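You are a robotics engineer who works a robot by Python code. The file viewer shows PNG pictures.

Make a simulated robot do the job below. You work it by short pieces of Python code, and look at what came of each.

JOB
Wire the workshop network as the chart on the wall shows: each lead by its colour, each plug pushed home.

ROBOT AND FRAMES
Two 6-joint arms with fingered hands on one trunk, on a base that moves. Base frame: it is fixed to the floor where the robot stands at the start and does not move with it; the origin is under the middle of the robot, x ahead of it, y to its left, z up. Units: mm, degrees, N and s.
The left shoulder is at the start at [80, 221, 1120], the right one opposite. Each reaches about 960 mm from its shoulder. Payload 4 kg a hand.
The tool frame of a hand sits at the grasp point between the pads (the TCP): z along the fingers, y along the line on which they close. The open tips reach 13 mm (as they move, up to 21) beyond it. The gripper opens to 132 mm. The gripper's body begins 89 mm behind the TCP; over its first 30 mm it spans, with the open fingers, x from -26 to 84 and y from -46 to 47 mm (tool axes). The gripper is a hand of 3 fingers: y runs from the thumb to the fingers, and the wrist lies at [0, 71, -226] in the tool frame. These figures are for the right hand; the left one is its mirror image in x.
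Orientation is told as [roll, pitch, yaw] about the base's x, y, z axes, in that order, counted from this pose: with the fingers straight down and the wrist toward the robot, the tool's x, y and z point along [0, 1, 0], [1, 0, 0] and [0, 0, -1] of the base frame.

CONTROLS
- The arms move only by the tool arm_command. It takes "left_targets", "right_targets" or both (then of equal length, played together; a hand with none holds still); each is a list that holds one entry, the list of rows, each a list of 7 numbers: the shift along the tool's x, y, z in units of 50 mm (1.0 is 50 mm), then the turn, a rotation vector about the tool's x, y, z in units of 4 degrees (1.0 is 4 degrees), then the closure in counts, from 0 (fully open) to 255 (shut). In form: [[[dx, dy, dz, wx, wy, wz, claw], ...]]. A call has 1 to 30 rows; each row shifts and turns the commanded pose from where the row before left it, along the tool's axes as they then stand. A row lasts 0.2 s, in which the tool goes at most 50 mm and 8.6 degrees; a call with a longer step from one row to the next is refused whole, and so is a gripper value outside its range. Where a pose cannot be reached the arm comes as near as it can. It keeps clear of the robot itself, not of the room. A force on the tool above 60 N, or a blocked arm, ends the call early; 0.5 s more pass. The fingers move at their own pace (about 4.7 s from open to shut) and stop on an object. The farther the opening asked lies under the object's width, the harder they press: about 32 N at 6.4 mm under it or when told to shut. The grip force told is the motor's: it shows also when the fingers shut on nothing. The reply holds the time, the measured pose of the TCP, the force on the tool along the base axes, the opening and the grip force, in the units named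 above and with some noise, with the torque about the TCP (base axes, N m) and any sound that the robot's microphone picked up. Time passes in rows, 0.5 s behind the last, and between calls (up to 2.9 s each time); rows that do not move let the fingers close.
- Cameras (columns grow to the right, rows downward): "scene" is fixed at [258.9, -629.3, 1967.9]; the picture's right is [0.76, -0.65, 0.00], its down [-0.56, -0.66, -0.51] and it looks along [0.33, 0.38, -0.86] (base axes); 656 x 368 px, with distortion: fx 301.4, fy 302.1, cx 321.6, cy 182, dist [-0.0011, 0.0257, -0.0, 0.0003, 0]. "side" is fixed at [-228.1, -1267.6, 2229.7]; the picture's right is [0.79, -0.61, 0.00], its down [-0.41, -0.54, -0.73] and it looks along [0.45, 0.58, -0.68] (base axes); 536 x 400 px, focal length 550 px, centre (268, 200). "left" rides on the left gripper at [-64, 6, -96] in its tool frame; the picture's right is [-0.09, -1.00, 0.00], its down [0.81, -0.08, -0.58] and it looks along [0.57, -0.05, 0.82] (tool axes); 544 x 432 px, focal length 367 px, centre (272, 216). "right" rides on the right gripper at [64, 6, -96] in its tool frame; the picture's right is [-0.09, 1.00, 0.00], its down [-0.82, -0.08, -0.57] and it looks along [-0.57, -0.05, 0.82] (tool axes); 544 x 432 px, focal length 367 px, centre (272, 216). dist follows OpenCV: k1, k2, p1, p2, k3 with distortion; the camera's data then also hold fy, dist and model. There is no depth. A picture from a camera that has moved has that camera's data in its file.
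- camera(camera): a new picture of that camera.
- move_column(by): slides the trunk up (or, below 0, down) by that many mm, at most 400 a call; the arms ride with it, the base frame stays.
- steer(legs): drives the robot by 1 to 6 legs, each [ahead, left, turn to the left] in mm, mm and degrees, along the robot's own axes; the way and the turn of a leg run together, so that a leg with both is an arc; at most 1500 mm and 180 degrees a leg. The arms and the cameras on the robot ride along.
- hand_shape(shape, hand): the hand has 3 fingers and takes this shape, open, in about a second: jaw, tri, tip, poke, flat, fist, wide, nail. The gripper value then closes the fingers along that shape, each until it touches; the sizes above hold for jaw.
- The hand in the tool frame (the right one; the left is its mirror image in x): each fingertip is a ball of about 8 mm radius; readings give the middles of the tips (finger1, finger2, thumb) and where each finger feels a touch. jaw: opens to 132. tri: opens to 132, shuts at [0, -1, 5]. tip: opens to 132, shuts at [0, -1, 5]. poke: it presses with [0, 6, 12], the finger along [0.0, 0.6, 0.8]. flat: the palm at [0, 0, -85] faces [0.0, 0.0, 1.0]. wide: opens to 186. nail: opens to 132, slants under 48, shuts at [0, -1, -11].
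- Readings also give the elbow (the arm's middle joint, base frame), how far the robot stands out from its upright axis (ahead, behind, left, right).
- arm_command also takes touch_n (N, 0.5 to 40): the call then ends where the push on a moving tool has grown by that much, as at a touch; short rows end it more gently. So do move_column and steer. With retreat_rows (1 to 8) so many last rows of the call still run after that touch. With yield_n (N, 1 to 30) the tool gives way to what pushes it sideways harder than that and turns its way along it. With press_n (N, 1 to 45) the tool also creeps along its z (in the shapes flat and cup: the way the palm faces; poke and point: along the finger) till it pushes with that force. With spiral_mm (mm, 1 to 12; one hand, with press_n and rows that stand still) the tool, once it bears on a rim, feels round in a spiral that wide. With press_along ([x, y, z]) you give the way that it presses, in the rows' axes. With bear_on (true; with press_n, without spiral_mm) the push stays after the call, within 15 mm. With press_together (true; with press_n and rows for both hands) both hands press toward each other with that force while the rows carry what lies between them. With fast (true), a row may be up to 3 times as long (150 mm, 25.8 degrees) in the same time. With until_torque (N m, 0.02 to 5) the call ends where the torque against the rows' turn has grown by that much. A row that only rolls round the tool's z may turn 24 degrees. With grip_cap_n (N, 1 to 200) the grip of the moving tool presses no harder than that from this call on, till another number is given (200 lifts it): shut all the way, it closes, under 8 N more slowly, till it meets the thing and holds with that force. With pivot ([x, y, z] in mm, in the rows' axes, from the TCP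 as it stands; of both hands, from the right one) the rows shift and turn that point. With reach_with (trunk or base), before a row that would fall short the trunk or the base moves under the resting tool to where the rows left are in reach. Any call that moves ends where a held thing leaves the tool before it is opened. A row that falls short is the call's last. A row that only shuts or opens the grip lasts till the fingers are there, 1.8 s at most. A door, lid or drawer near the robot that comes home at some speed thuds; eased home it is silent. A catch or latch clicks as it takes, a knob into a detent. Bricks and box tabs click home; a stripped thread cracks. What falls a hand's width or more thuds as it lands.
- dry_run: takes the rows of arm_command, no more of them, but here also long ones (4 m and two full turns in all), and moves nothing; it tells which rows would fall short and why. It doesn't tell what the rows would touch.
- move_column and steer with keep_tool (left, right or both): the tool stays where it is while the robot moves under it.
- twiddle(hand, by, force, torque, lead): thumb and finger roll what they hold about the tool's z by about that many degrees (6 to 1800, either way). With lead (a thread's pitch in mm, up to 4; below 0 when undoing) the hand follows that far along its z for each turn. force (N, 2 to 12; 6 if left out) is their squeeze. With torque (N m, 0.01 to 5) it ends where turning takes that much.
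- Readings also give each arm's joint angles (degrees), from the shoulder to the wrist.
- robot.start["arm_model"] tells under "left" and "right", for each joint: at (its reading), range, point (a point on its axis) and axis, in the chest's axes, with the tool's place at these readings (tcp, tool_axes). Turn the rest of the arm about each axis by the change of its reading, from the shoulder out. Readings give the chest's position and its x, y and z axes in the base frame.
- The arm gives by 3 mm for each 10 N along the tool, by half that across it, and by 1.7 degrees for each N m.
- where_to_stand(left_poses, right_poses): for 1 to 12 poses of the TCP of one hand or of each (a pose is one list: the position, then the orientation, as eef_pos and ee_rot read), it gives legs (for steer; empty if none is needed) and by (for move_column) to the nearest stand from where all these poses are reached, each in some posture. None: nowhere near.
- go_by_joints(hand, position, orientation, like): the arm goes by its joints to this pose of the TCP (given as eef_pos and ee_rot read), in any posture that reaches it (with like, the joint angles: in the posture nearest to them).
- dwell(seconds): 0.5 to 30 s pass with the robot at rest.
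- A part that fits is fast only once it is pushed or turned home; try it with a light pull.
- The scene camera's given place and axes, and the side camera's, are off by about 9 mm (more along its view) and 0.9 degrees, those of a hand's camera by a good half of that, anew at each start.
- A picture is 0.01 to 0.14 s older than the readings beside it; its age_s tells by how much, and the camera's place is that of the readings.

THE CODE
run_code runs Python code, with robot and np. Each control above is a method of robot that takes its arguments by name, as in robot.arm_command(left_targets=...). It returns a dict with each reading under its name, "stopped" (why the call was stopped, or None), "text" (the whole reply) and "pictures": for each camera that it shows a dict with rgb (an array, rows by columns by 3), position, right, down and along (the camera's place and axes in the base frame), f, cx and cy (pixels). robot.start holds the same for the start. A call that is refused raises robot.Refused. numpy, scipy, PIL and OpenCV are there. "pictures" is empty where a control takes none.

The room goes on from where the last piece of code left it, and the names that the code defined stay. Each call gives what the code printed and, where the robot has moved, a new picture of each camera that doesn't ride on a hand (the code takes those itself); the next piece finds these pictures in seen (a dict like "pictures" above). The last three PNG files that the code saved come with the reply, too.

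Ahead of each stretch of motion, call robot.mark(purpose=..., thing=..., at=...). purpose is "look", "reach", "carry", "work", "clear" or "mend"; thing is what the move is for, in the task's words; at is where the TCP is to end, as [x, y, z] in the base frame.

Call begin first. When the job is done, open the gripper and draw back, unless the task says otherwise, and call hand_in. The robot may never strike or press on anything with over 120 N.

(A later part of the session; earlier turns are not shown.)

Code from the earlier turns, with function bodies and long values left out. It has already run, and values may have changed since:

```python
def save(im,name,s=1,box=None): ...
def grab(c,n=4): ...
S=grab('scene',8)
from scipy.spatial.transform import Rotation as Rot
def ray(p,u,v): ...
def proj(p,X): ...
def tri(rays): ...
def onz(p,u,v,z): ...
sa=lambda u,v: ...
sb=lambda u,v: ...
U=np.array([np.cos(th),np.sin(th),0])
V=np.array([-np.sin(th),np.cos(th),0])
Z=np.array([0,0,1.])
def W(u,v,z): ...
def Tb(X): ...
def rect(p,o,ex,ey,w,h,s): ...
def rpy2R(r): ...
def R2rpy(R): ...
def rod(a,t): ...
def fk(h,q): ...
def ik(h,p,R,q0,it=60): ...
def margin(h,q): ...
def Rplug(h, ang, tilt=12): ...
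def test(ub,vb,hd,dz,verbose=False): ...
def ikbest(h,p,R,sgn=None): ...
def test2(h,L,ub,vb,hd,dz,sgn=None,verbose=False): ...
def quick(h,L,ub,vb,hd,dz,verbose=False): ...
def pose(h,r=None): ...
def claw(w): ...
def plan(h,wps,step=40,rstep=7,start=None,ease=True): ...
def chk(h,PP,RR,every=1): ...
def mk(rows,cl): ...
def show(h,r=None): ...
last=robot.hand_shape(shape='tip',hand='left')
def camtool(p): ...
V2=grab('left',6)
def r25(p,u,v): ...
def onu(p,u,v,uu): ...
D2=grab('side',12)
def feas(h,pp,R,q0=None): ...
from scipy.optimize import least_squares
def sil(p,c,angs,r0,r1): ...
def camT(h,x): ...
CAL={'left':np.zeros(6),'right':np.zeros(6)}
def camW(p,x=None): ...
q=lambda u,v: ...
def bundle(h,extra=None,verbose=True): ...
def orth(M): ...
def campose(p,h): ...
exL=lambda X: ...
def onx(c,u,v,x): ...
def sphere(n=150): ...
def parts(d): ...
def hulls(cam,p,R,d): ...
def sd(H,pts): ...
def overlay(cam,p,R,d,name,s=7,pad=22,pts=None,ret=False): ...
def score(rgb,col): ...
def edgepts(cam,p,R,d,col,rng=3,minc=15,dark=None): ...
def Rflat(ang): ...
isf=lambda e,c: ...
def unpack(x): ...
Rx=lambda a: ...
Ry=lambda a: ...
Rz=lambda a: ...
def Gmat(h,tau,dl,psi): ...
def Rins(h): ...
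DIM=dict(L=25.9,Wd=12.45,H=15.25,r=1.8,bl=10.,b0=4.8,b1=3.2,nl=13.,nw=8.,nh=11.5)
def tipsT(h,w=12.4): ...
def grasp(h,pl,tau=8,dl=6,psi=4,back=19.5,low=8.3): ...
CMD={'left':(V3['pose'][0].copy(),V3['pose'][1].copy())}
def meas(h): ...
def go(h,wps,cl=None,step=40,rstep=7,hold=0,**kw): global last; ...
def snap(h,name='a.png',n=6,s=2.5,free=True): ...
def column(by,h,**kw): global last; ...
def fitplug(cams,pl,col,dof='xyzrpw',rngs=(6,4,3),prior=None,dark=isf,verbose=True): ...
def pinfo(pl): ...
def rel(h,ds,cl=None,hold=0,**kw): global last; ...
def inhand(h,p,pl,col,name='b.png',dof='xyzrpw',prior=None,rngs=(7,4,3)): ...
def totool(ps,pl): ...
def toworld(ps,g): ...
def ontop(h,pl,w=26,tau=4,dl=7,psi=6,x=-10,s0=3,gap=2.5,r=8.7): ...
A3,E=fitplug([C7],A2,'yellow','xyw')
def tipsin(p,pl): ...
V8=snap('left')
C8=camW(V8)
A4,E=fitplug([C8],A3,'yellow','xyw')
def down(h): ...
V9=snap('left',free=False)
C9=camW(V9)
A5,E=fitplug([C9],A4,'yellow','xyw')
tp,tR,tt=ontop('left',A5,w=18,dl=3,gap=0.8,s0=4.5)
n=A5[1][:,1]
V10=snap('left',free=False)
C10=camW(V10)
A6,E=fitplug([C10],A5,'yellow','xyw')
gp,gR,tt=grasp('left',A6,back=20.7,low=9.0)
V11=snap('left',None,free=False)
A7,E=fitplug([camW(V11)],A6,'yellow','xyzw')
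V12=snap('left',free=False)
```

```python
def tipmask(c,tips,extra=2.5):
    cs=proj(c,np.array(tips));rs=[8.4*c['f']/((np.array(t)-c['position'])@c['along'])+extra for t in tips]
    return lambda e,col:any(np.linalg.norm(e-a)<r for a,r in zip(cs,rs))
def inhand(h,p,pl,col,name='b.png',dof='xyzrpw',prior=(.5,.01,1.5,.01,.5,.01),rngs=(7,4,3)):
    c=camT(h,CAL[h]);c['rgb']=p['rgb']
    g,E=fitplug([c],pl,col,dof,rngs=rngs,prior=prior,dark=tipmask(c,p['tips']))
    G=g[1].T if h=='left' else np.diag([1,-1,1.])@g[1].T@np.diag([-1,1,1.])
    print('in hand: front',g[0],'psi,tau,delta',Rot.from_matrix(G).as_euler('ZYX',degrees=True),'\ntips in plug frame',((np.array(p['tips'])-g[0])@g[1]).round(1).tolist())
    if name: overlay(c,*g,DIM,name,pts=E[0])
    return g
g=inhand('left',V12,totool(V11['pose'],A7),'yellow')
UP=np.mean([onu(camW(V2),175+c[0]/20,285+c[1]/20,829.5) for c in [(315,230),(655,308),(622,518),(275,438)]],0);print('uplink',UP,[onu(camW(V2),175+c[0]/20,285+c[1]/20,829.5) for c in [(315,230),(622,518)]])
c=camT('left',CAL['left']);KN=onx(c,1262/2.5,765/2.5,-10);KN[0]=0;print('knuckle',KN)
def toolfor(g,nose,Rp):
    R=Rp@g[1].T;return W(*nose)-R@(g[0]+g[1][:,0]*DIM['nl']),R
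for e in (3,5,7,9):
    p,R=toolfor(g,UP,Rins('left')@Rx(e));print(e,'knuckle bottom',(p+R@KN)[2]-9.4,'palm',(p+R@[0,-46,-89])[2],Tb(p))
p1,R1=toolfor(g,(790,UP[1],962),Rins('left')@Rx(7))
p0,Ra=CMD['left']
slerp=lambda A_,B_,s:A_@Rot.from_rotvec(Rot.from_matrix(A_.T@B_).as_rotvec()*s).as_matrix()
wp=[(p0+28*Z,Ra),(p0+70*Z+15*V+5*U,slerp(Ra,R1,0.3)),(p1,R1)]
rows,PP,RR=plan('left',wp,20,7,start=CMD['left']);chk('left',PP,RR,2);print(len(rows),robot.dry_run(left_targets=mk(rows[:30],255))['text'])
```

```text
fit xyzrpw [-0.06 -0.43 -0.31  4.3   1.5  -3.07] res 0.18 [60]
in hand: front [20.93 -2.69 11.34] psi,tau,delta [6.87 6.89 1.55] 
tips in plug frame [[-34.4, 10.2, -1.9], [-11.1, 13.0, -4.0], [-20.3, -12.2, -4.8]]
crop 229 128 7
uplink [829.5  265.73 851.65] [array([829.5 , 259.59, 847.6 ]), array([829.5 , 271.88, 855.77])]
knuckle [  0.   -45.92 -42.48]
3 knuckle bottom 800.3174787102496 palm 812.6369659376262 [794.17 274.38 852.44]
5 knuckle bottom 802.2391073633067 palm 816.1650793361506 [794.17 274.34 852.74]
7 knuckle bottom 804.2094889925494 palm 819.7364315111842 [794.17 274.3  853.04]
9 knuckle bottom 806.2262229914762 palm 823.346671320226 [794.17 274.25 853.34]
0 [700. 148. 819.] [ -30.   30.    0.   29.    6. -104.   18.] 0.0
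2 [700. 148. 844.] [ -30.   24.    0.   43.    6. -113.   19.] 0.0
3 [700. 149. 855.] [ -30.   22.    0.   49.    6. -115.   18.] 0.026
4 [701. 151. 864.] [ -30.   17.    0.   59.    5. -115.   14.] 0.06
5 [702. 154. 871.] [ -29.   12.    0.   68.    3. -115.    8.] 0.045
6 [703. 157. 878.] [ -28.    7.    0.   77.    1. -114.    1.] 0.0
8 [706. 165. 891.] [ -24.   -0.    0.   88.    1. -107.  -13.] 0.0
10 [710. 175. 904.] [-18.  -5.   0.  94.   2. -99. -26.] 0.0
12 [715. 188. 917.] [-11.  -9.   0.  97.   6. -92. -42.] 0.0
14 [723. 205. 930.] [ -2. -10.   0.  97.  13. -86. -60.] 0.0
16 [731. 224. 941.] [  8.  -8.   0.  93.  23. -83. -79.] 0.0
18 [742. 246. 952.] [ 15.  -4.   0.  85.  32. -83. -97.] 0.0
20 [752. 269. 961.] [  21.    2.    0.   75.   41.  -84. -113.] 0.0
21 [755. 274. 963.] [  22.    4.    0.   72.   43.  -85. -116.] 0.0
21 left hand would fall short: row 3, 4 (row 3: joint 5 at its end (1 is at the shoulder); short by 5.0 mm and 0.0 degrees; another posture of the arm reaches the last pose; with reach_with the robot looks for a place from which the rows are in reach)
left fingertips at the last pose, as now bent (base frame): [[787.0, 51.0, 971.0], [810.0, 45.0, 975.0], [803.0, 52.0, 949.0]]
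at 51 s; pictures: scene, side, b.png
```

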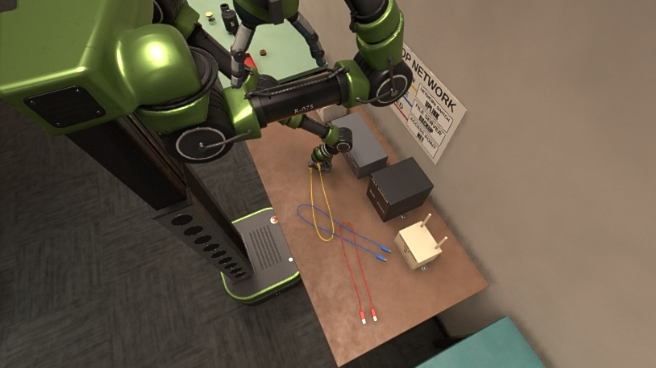

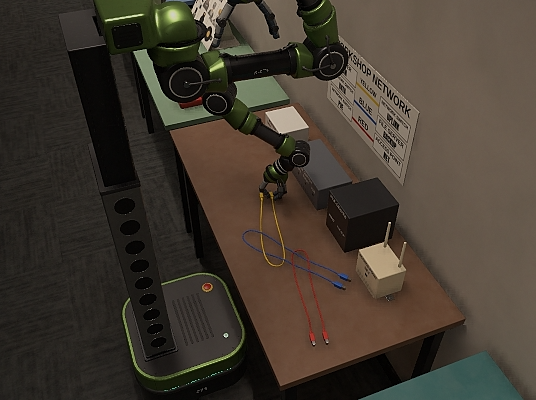

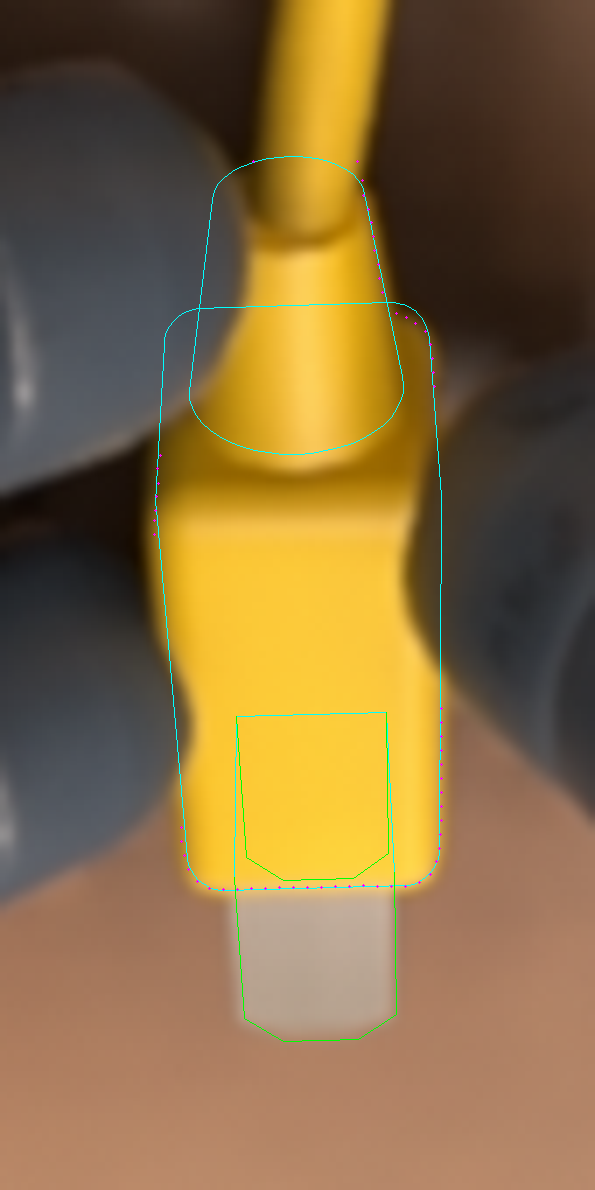

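```python
wp=[(p0+18*Z,Ra),(p0+45*Z+10*V+4*U,slerp(Ra,R1,0.25)),(p1,R1)]
rows,PP,RR=plan('left',wp,20,7,start=CMD['left']);t=robot.dry_run(left_targets=mk(rows[:30],255))['text'];print(t)
if t.startswith('every'):
    robot.mark(purpose='carry',thing='yellow lead, first plug, to switch UPLINK',at=list(toolfor(g,UP,Rins('left')@Rx(6))[0]))
    go('left',wp,step=20)
    if not last['stopped']: column(-100,'left')
    V13=snap('left');print(last['left_fingertips'],last.get('left_touch'))
    g=inhand('left',V13,g,'yellow')
    save(np.hstack([grab('scene',4)['rgb'][110:270,270:430],(grab('side',4)['rgb'][130:290,215:375]*1.5).clip(0,255)]),'c.png',4.5)
```

```text
every row is in reach
left fingertips at the last pose, as now bent (base frame): [[787.0, 51.0, 971.0], [810.0, 45.0, 975.0], [803.0, 52.0, 949.0]]
t 56.2 stop None | uvz [755.56 276.47 962.7 ] ang 5.9 tilt 7.6 roll 79.2 F [-0.3   0.33 -0.4 ] w 7.7 g 5.9
   meas-cmd [ 1.46  2.71 -1.34] [-0.11 -0.02 -0.09]
t 58.3 stop None | uvz [755.03 275.07 864.  ] ang 6.0 tilt 7.6 roll 79.2 F [-0.04 -0.22  0.1 ] w 7.7 g 6.0
   meas-cmd [0.93 1.39 0.33] [-706.0, 134.0]
[[-12.6, 8.5, 4.6], [12.0, 11.6, 5.0], [0.2, -11.4, 3.0]] [[-7.4, 5.9, 12.5], [9.9, 5.7, 4.1], [2.4, -5.8, 4.4]]
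fit xyzrpw [ 2.62 -0.7  -0.42  1.78  1.92 -5.53] res 0.21 [24]
in hand: front [23.32 -4.95 10.81] psi,tau,delta [12.18  5.29 -0.53] 
tips in plug frame [[-38.4, 5.4, -3.0], [-15.0, 13.6, -4.9], [-21.8, -11.4, -5.6]]
crop 228 135 7
at 58 s; pictures: scene, side, a.png, b.png, c.png
```

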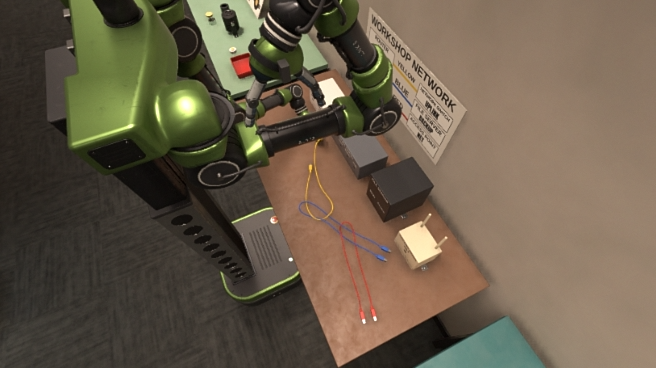

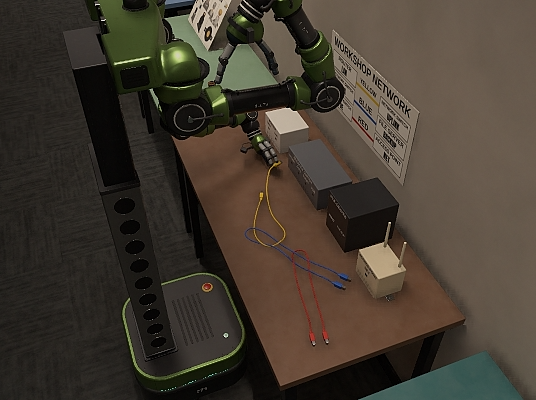

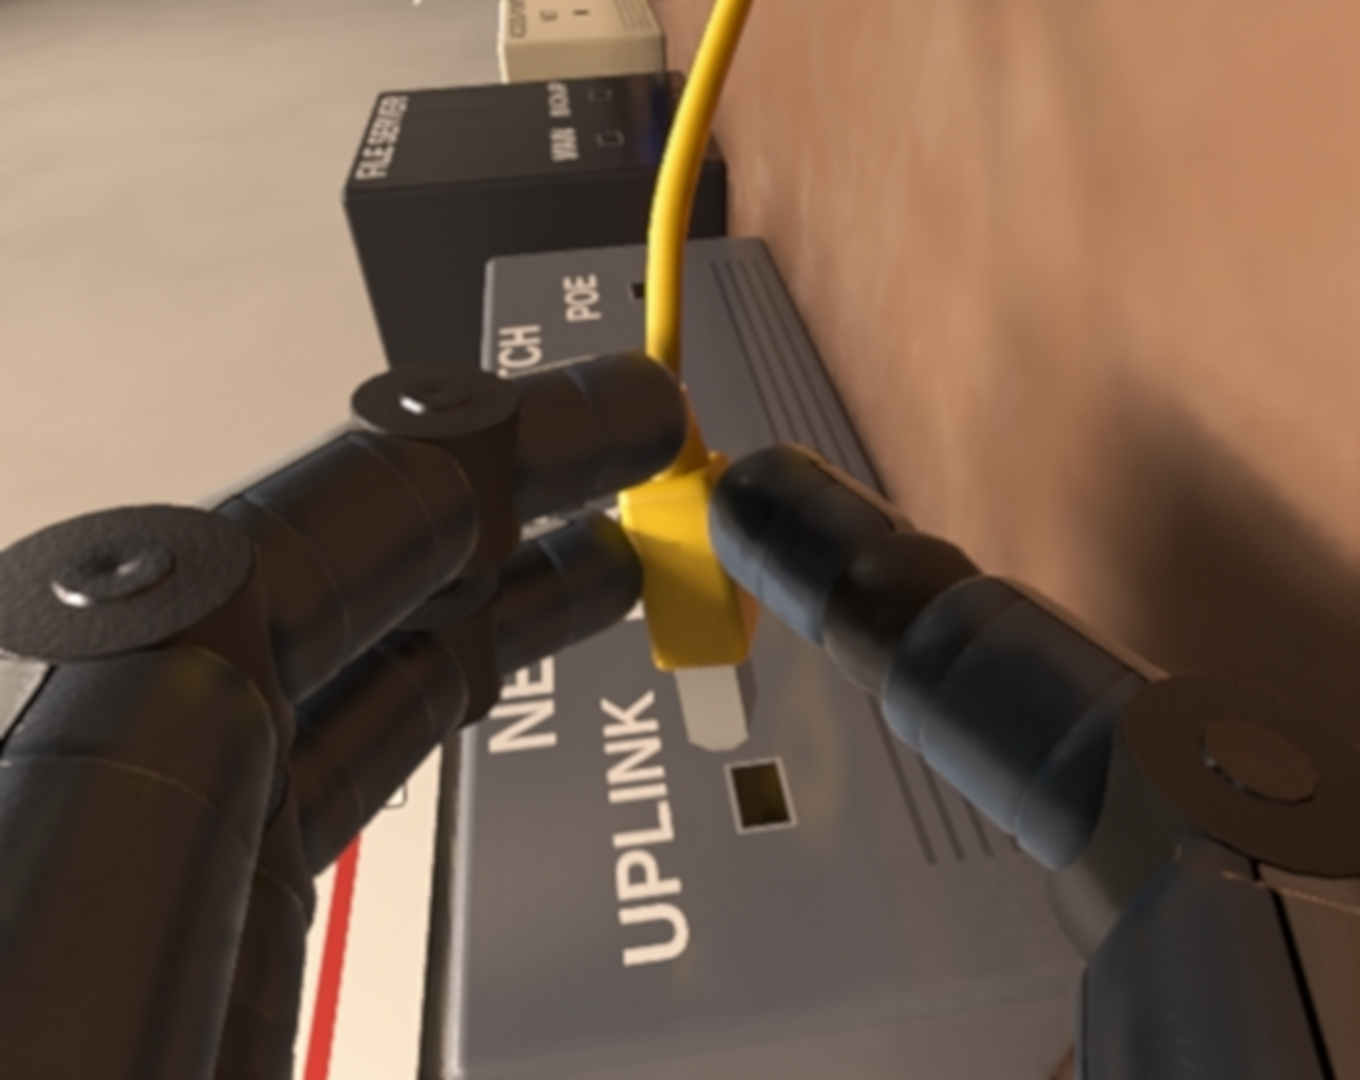

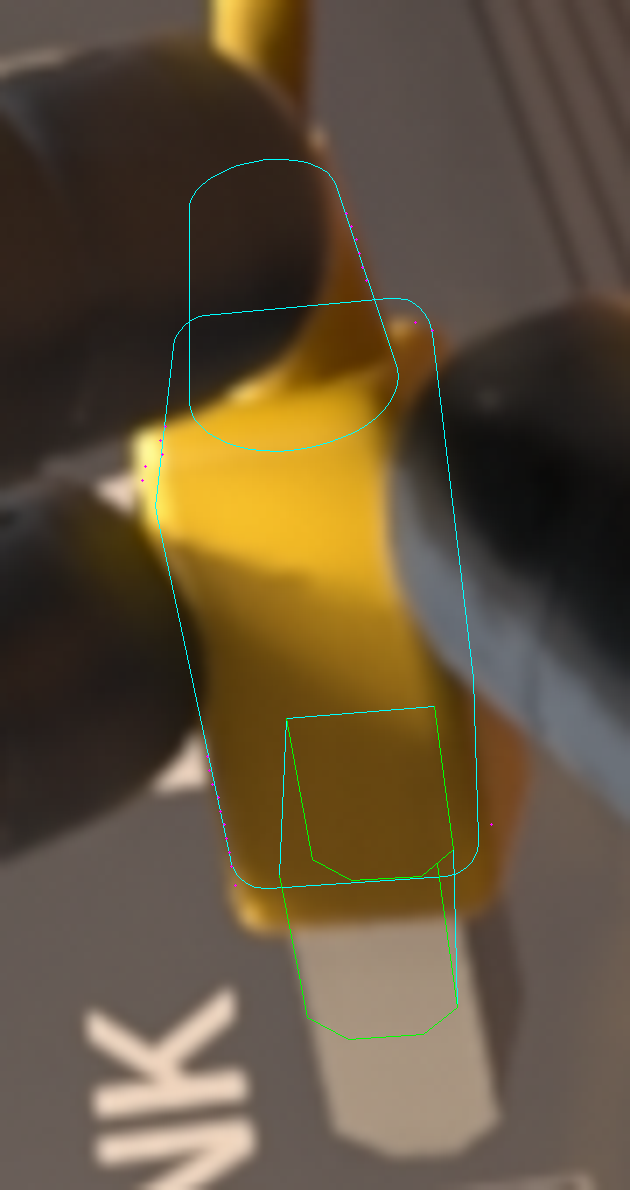

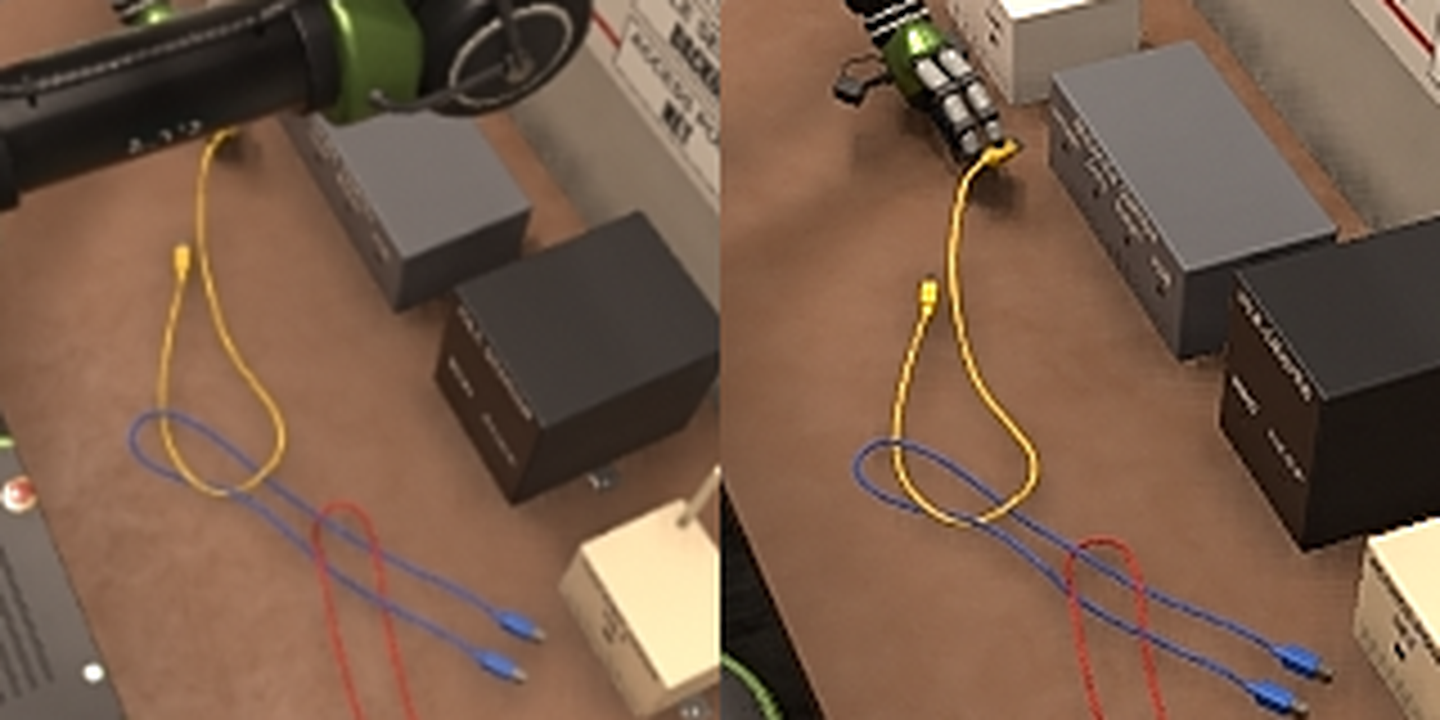

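```python
def pnp(c,pts,pl,prior=0.02):
    X=np.array([p[0] for p in pts],float);uv=np.array([p[1] for p in pts],float);w=np.array([p[2] if len(p)>2 else 1 for p in pts])[:,None]
    un=lambda x:(pl[0]+x[:3],pl[1]@Rot.from_rotvec(np.radians(x[3:])).as_matrix())
    s=least_squares(lambda x:np.r_[((proj(c,un(x)[0]+X@un(x)[1].T)-uv)*w).ravel(),x*prior],np.zeros(6));print('pnp res',s.fun[:-6].round(1))
    return un(s.x)
def ginfo(h,g,tips):
    G=g[1].T if h=='left' else np.diag([1,-1,1.])@g[1].T@np.diag([-1,1,1.])
    print('in hand: front',g[0],'nose',g[0]+13*g[1][:,0],'psi,tau,delta',Rot.from_matrix(G).as_euler('ZYX',degrees=True),'\ntips in plug frame',((np.array(tips)-g[0])@g[1]).round(1).tolist())
k=lambda u,v:(228+u/7,135+v/7)
c=camT('left',CAL['left']);c['rgb']=V13['rgb']
g=pnp(c,[((11,4,-5.75),k(335,1130)),((13,2,-5.75),k(392,1156)),((13,-2,-5.75),k(460,1157)),((11,-4,-5.75),k(502,1118)),((11,-4,5.75),k(527,995)),((-.6,5.6,-7),k(246,930)),((-.6,-5.6,-7),k(490,912)),((-.6,-5.6,7),k(533,765),.6),((-25.3,5.6,-7),k(137,430)),((-25.3,-5.6,-7),k(400,390),.4)],g)
ginfo('left',g,V13['tips']);overlay(c,*g,DIM,'a.png');pinfo(toworld(V13['pose'],g))
save(V13['rgb'],'b.png',14,(255,255,335,345))
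save(np.rot90(V13['rgb'][0:170,120:330],-1),'c.png',6)
```

```text
pnp res [ 0.2 -0.4 -1.1  0.6  0.8 -0.1 -0.2  0.   0.2 -0.6  0.7  0.1 -0.1  0.2 -0.6  0.8  0.  -0.4 -0.5  0.3]
in hand: front [19.79 -6.33  1.31] nose [31.87 -9.88 -1.91] psi,tau,delta [ 18.57 -11.24 -12.05] 
tips in plug frame [[-35.0, 4.3, -6.2], [-13.0, 14.9, -1.6], [-17.2, -10.6, -1.2]]
crop 225 128 7
plug front [775.78 277.01 859.86] ang 22.4 pitch -6.4 roll 72.3
at 58 s; pictures: a.png, b.png, c.png
```

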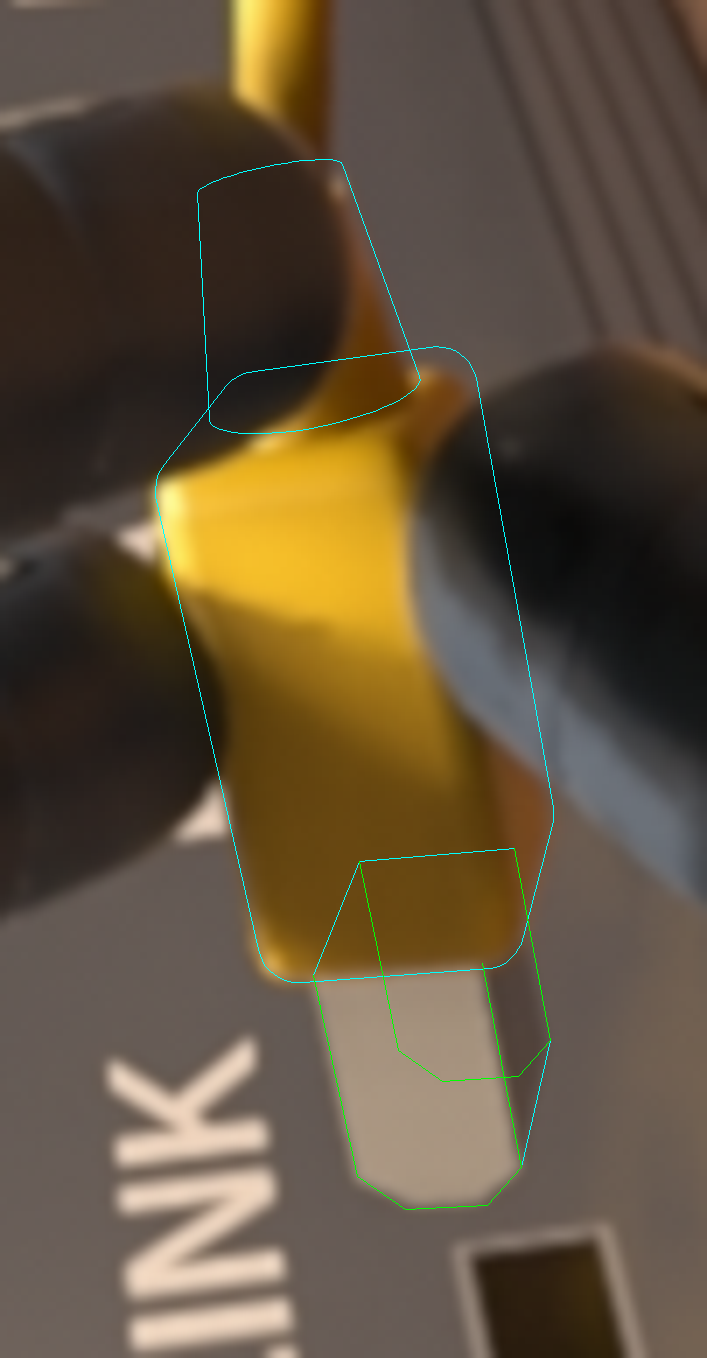

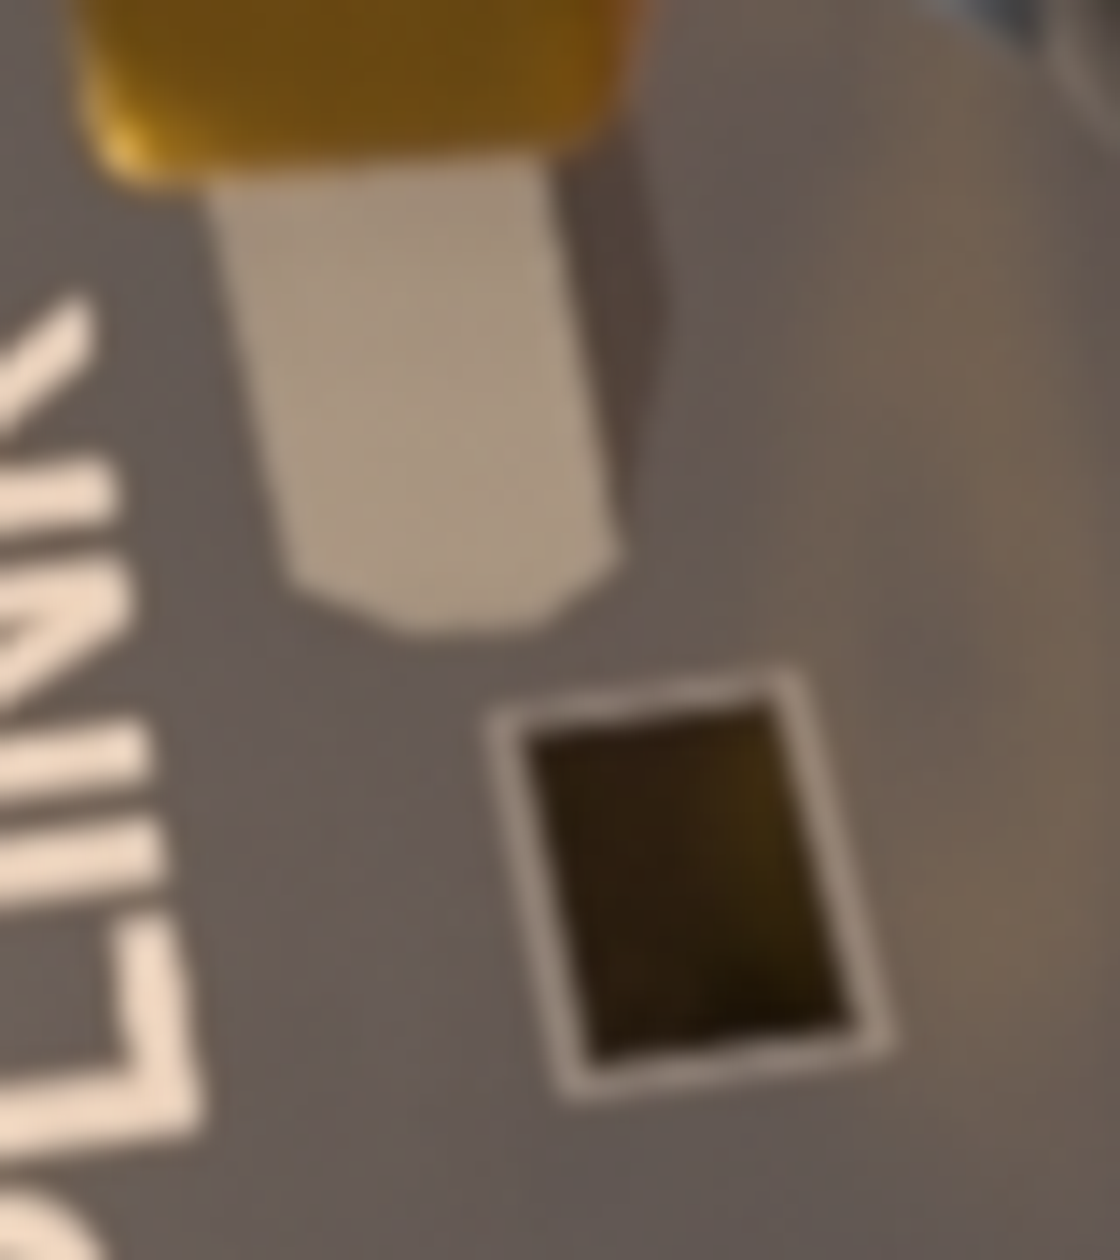

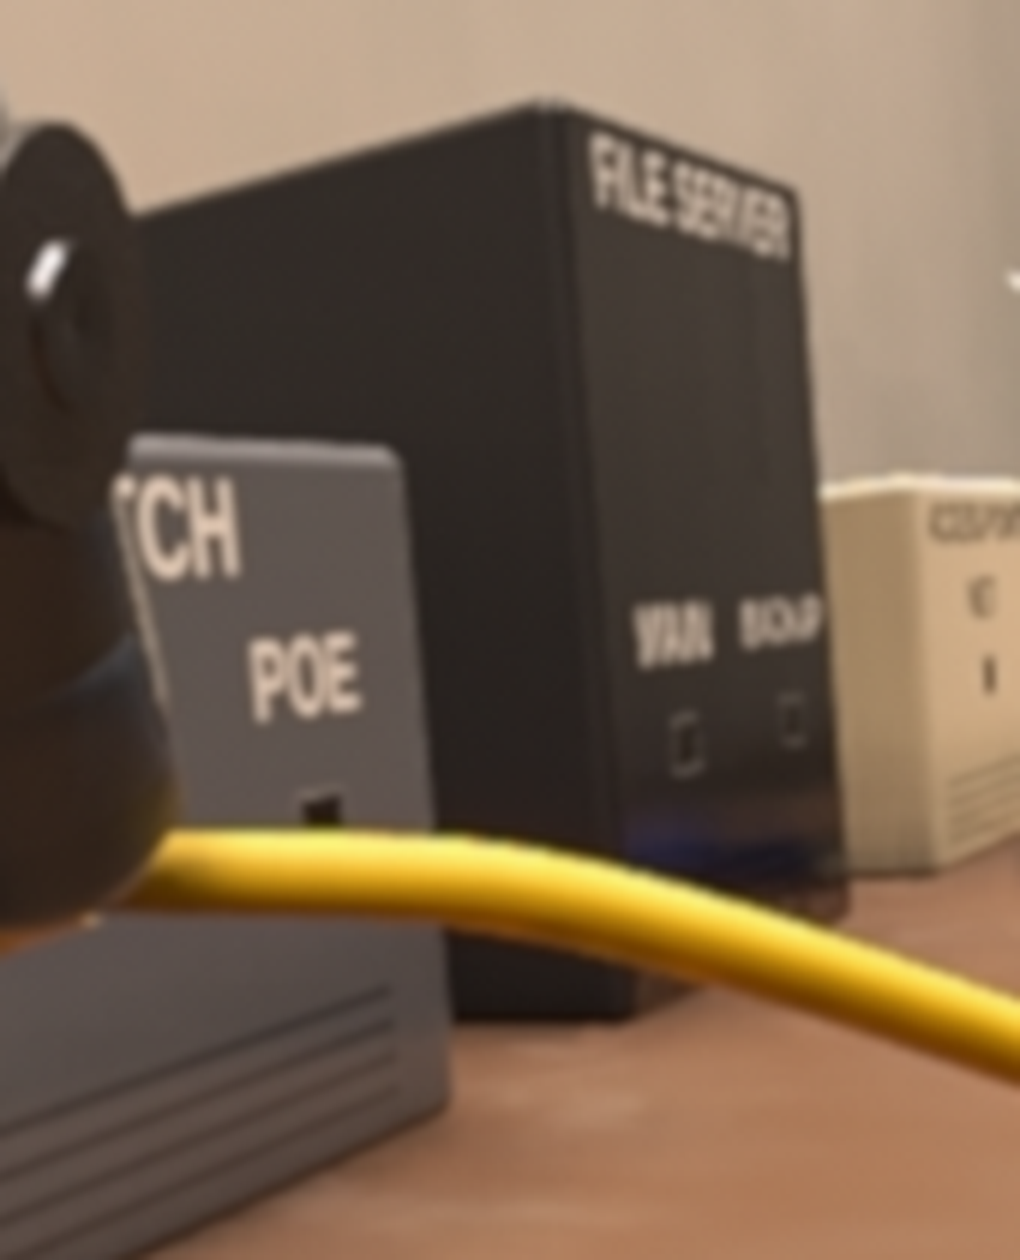

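```python
S3=grab('scene',12);D3=grab('side',12)
ims=[]
for ps,gn in (((S,S3),1),((D2,D3),1.5)):
    ims.append(np.hstack([(rect(p,W(690+55,170+55,820),-V,-U,110,110,5)*gn).clip(0,255) for p in ps]))
save(np.vstack(ims),'a.png')
def topview(name='c.png',s=1.3):
    a=rect(grab('scene',8),W(900,520,812),-V,-U,1100,460,s);b=rect(grab('side',8),W(900,520,812),-V,-U,1100,460,s)
    save(np.vstack([a,(b*1.5).clip(0,255)]),name)
topview()
a=rect(S3,W(760,120,812),-V,-U,380,250,3);b=rect(D3,W(760,120,812),-V,-U,380,250,3)
save(np.vstack([a,(b*1.5).clip(0,255)]),'b.png')
```

```text
at 58 s; pictures: a.png, c.png, b.png
```

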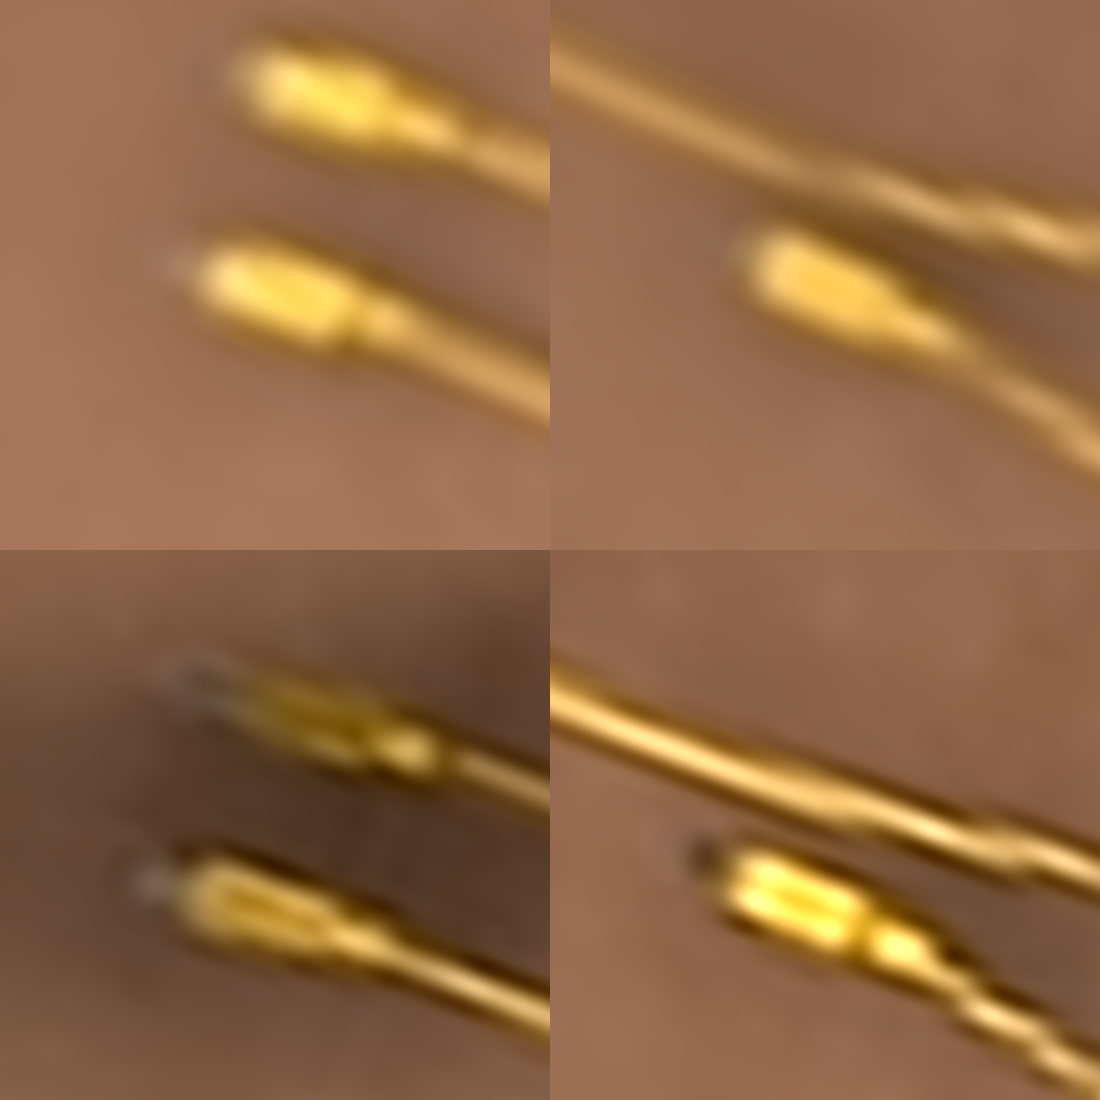

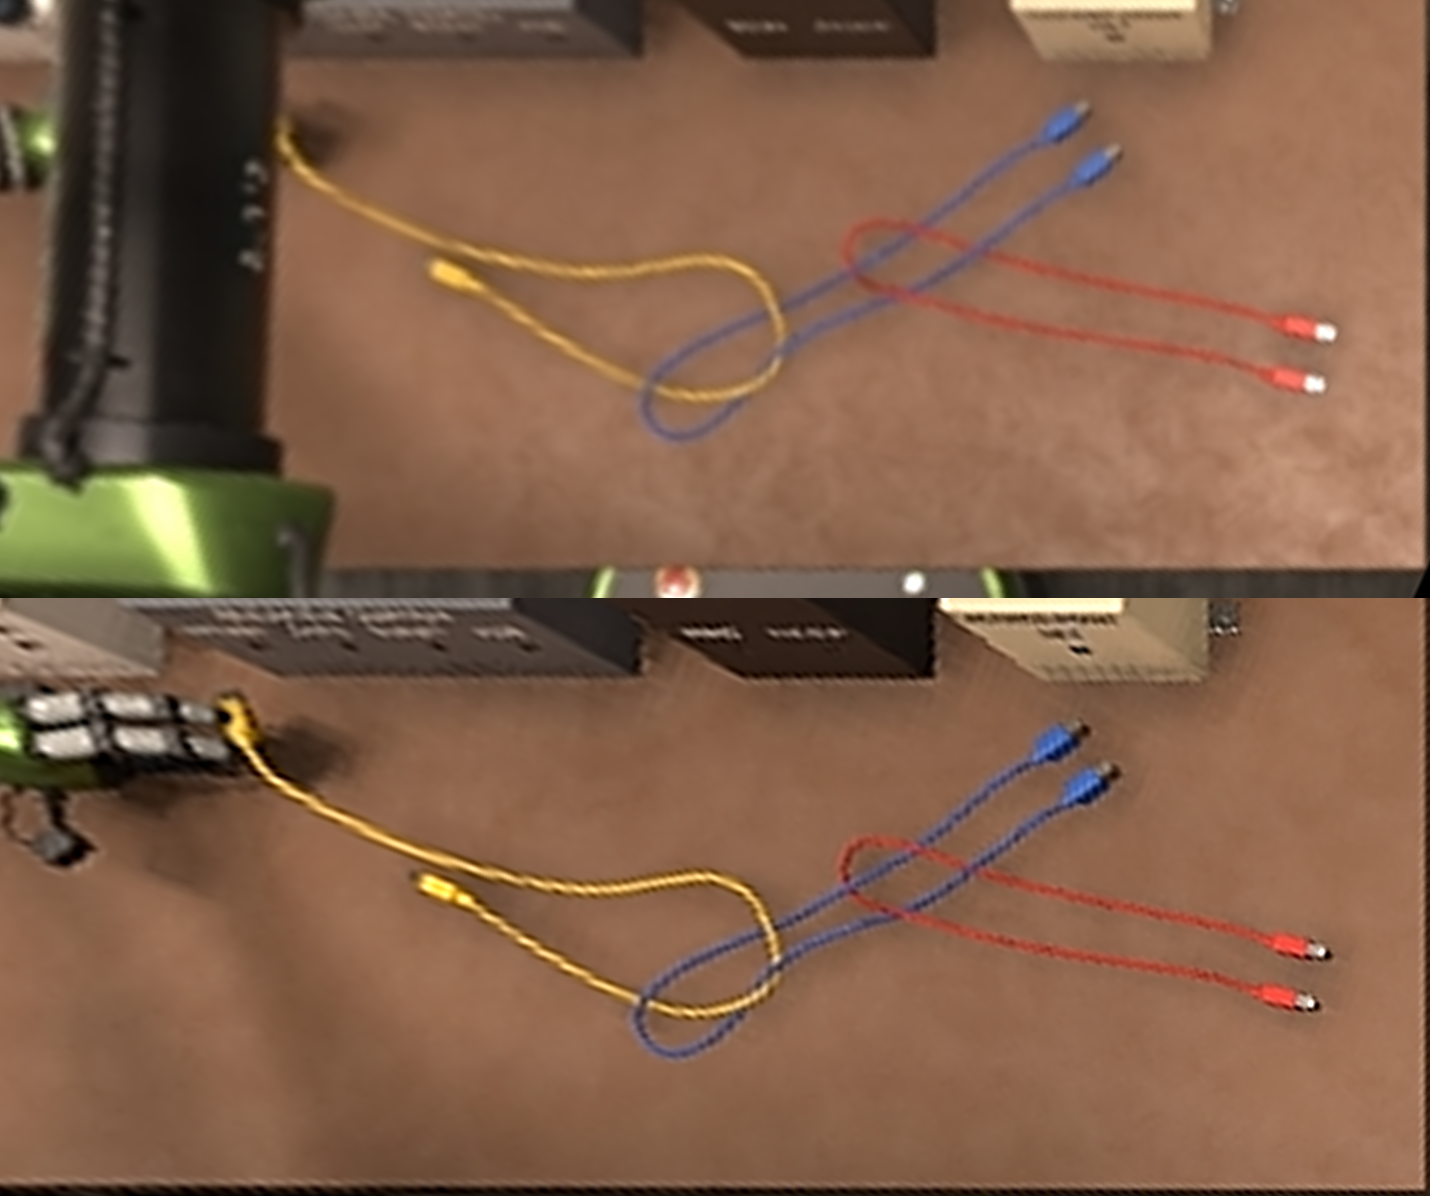

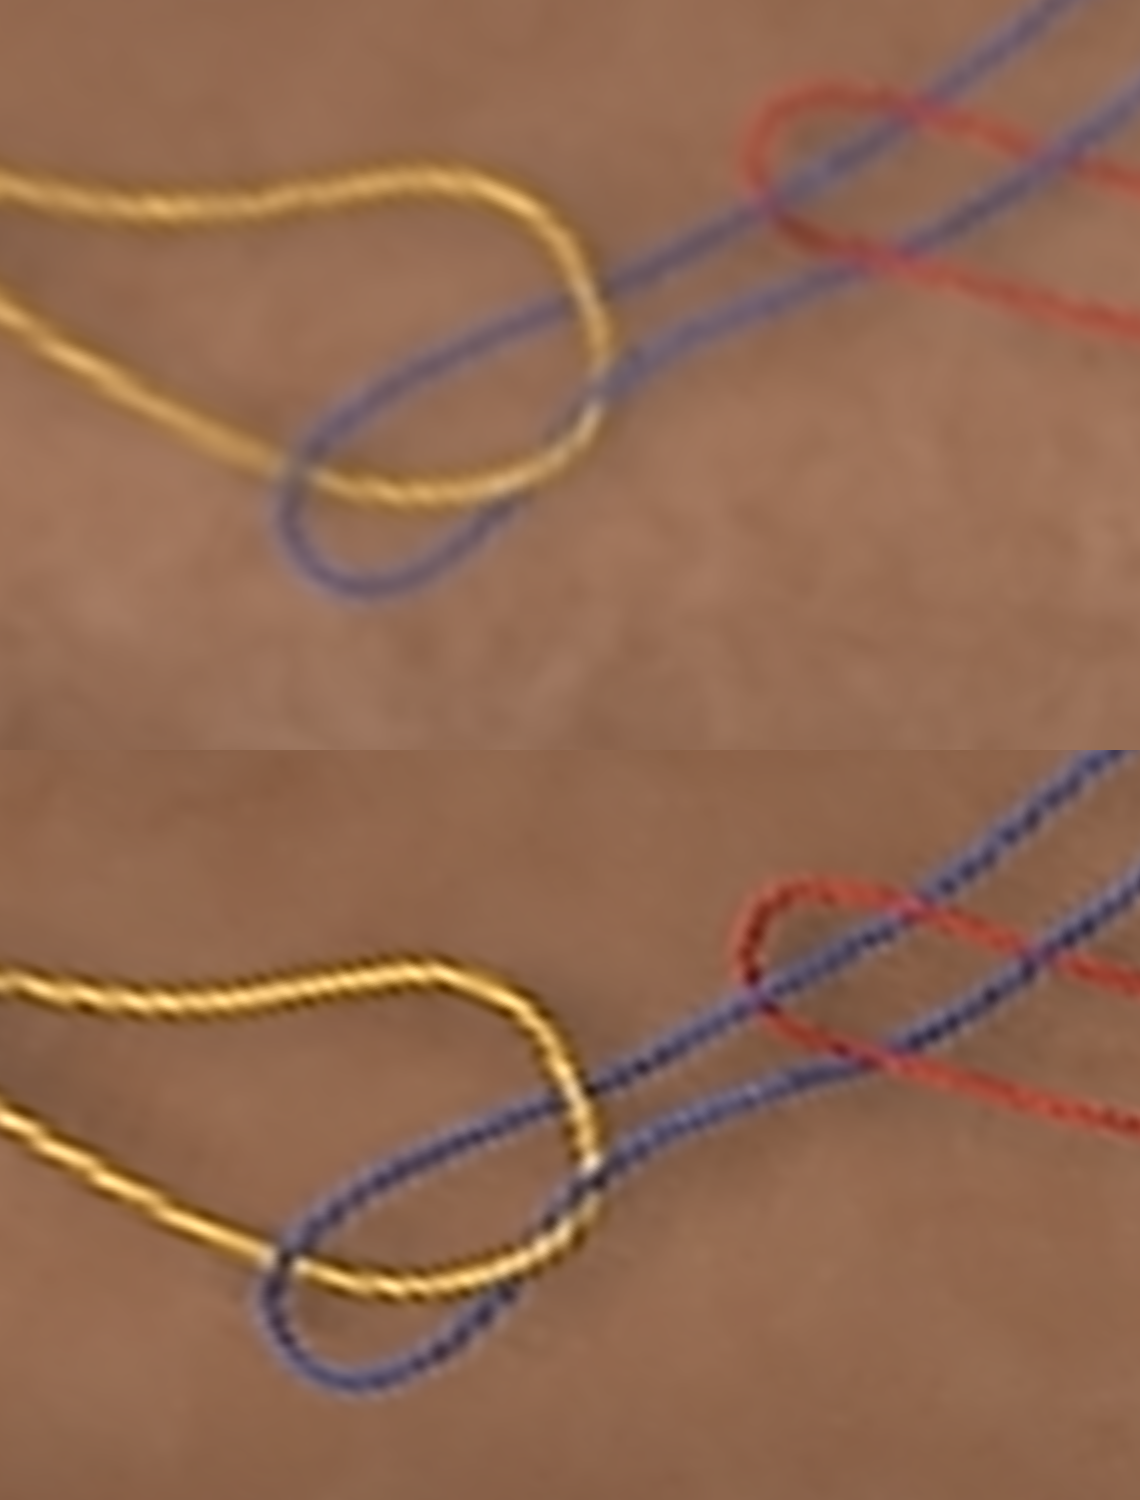

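```python
Rt=Rflat(8)@Gmat('left',-3,-2,0)
low=min(((g[0]+X@g[1].T)@Rt.T)[:,2].min() for X in parts(DIM));print(low)
pt=W(735,272,801.3-low)
p0,Ra=CMD['left']
wp=[(W(745,274,858),slerp(Ra,Rt,0.6)),(pt+5*Z,Rt)]
rows,PP,RR=plan('left',wp,10,7,start=CMD['left']);chk('left',PP,RR,2);t=robot.dry_run(left_targets=mk(rows[:30],255))['text'];print(t)
print([round((p+R@KN)[2]-9.4) for p,R in zip(PP,RR)])
for a in (8,25,40): print(feas('left',(735,272,830),Rplug('left',a,3)))
print(feas('left',(765,266,865),Rplug('left',-5,3)))
```

```text
-15.10427935589904
0 [755. 275. 864.] [  22.    5.    0.   71.   43.  -85. -116.] 0.0
2 [754. 275. 863.] [  19.    2.    0.   81.   33.  -86. -109.] 0.0
4 [751. 275. 862.] [ 13.  -1.   0.  91.  18. -89. -99.] 0.0
6 [747. 274. 860.] [  5.  -1.   0.  97.   2. -94. -90.] 0.0
8 [743. 274. 854.] [  -4.    0.    0.   98.  -13. -100.  -82.] 0.0
10 [738. 273. 836.] [ -13.    3.    0.   92.  -27. -105.  -75.] 0.0
12 [735. 272. 821.] [ -18.    6.    0.   85.  -34. -108.  -71.] 0.0
every row is in reach
left fingertips at the last pose, as now bent (base frame): [[769.0, 51.0, 818.0], [792.0, 45.0, 816.0], [784.0, 69.0, 817.0]]
[815, 818, 823, 830, 837, 844, 851, 858, 862, 862, 859, 855, 853]
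(array([ -21.,    3.,    0.,   89.,  -38., -107.,  -67.]), np.float64(0.0))
(array([ -19.,    6.,    0.,   85.,  -33., -115.,  -53.]), np.float64(0.021))
(array([ -18.,    8.,    0.,   83.,  -27., -115.,  -40.]), np.float64(0.163))
(array([ -20.,    5.,    0.,   92.,  -40., -103.,  -81.]), np.float64(0.0))
at 58 s; pictures: scene, side
```

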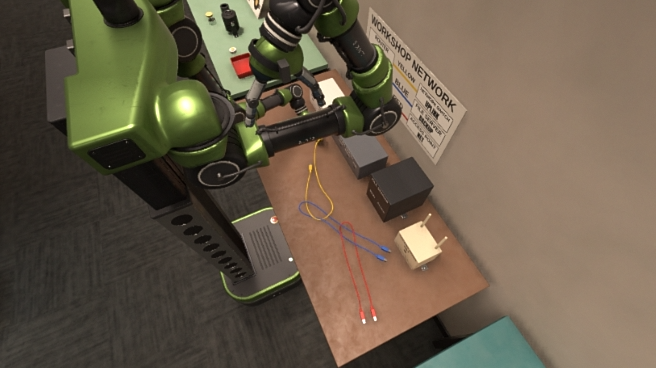

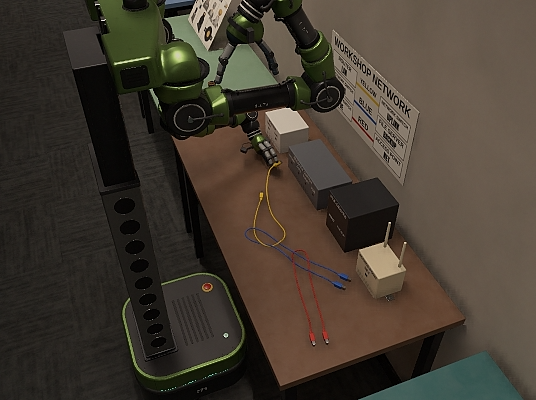

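```python
Rt=Rflat(-4)@Gmat('left',-3,-2,0)
wp=[(W(745,274,858),slerp(Ra,Rt,0.6)),(pt+4*Z,Rt)]
robot.mark(purpose='mend',thing='yellow lead, first plug: set down to grip anew',at=list(pt))
go('left',wp,step=10)
rel('left',[-0.9*Z]*8,touch_n=2);print(last.get('left_touch'))
rel('left',[],cl=claw(27),hold=1)
V14=snap('left',free=False);C14=camW(V14)
w=toworld(V14['pose'],g);pinfo(w)
```

```text
t 61.3 stop None | uvz [736.22 270.99 821.5 ] ang -4.1 tilt -2.8 roll 2.0 F [ 1.22 -0.27  2.8 ] w 7.8 g 6.0
   meas-cmd [ 1.65 -1.03  0.62] [-0.05 -0.21 -0.04]
t 62.5 stop stopped in row 3 (left hand): the force on the tool changed by as much as was asked; the commanded pose now lies on the row's line, as far along as the tool got | uvz [735.71 269.91 820.7 ] ang -4.1 tilt -2.9 roll 2.0 F [0.48 0.14 1.6 ] w 7.8 g 6.1
   meas-cmd [ 0.9  -0.95  7.04]
[[-6.6, 5.2, 13.2], [10.0, 6.5, 5.5], [2.1, -5.5, 4.3]]
t 63.9 stop None | uvz [735.61 269.88 820.6 ] ang -4.1 tilt -2.9 roll 2.0 F [ 0.11 -0.38  0.6 ] w 26.8 g 0.0
   meas-cmd [-0.08 -0.02 -0.09]
plug front [755.89 275.89 817.63] ang 12.6 pitch 11.0 roll -7.0
at 64 s; pictures: scene, side, a.png
```

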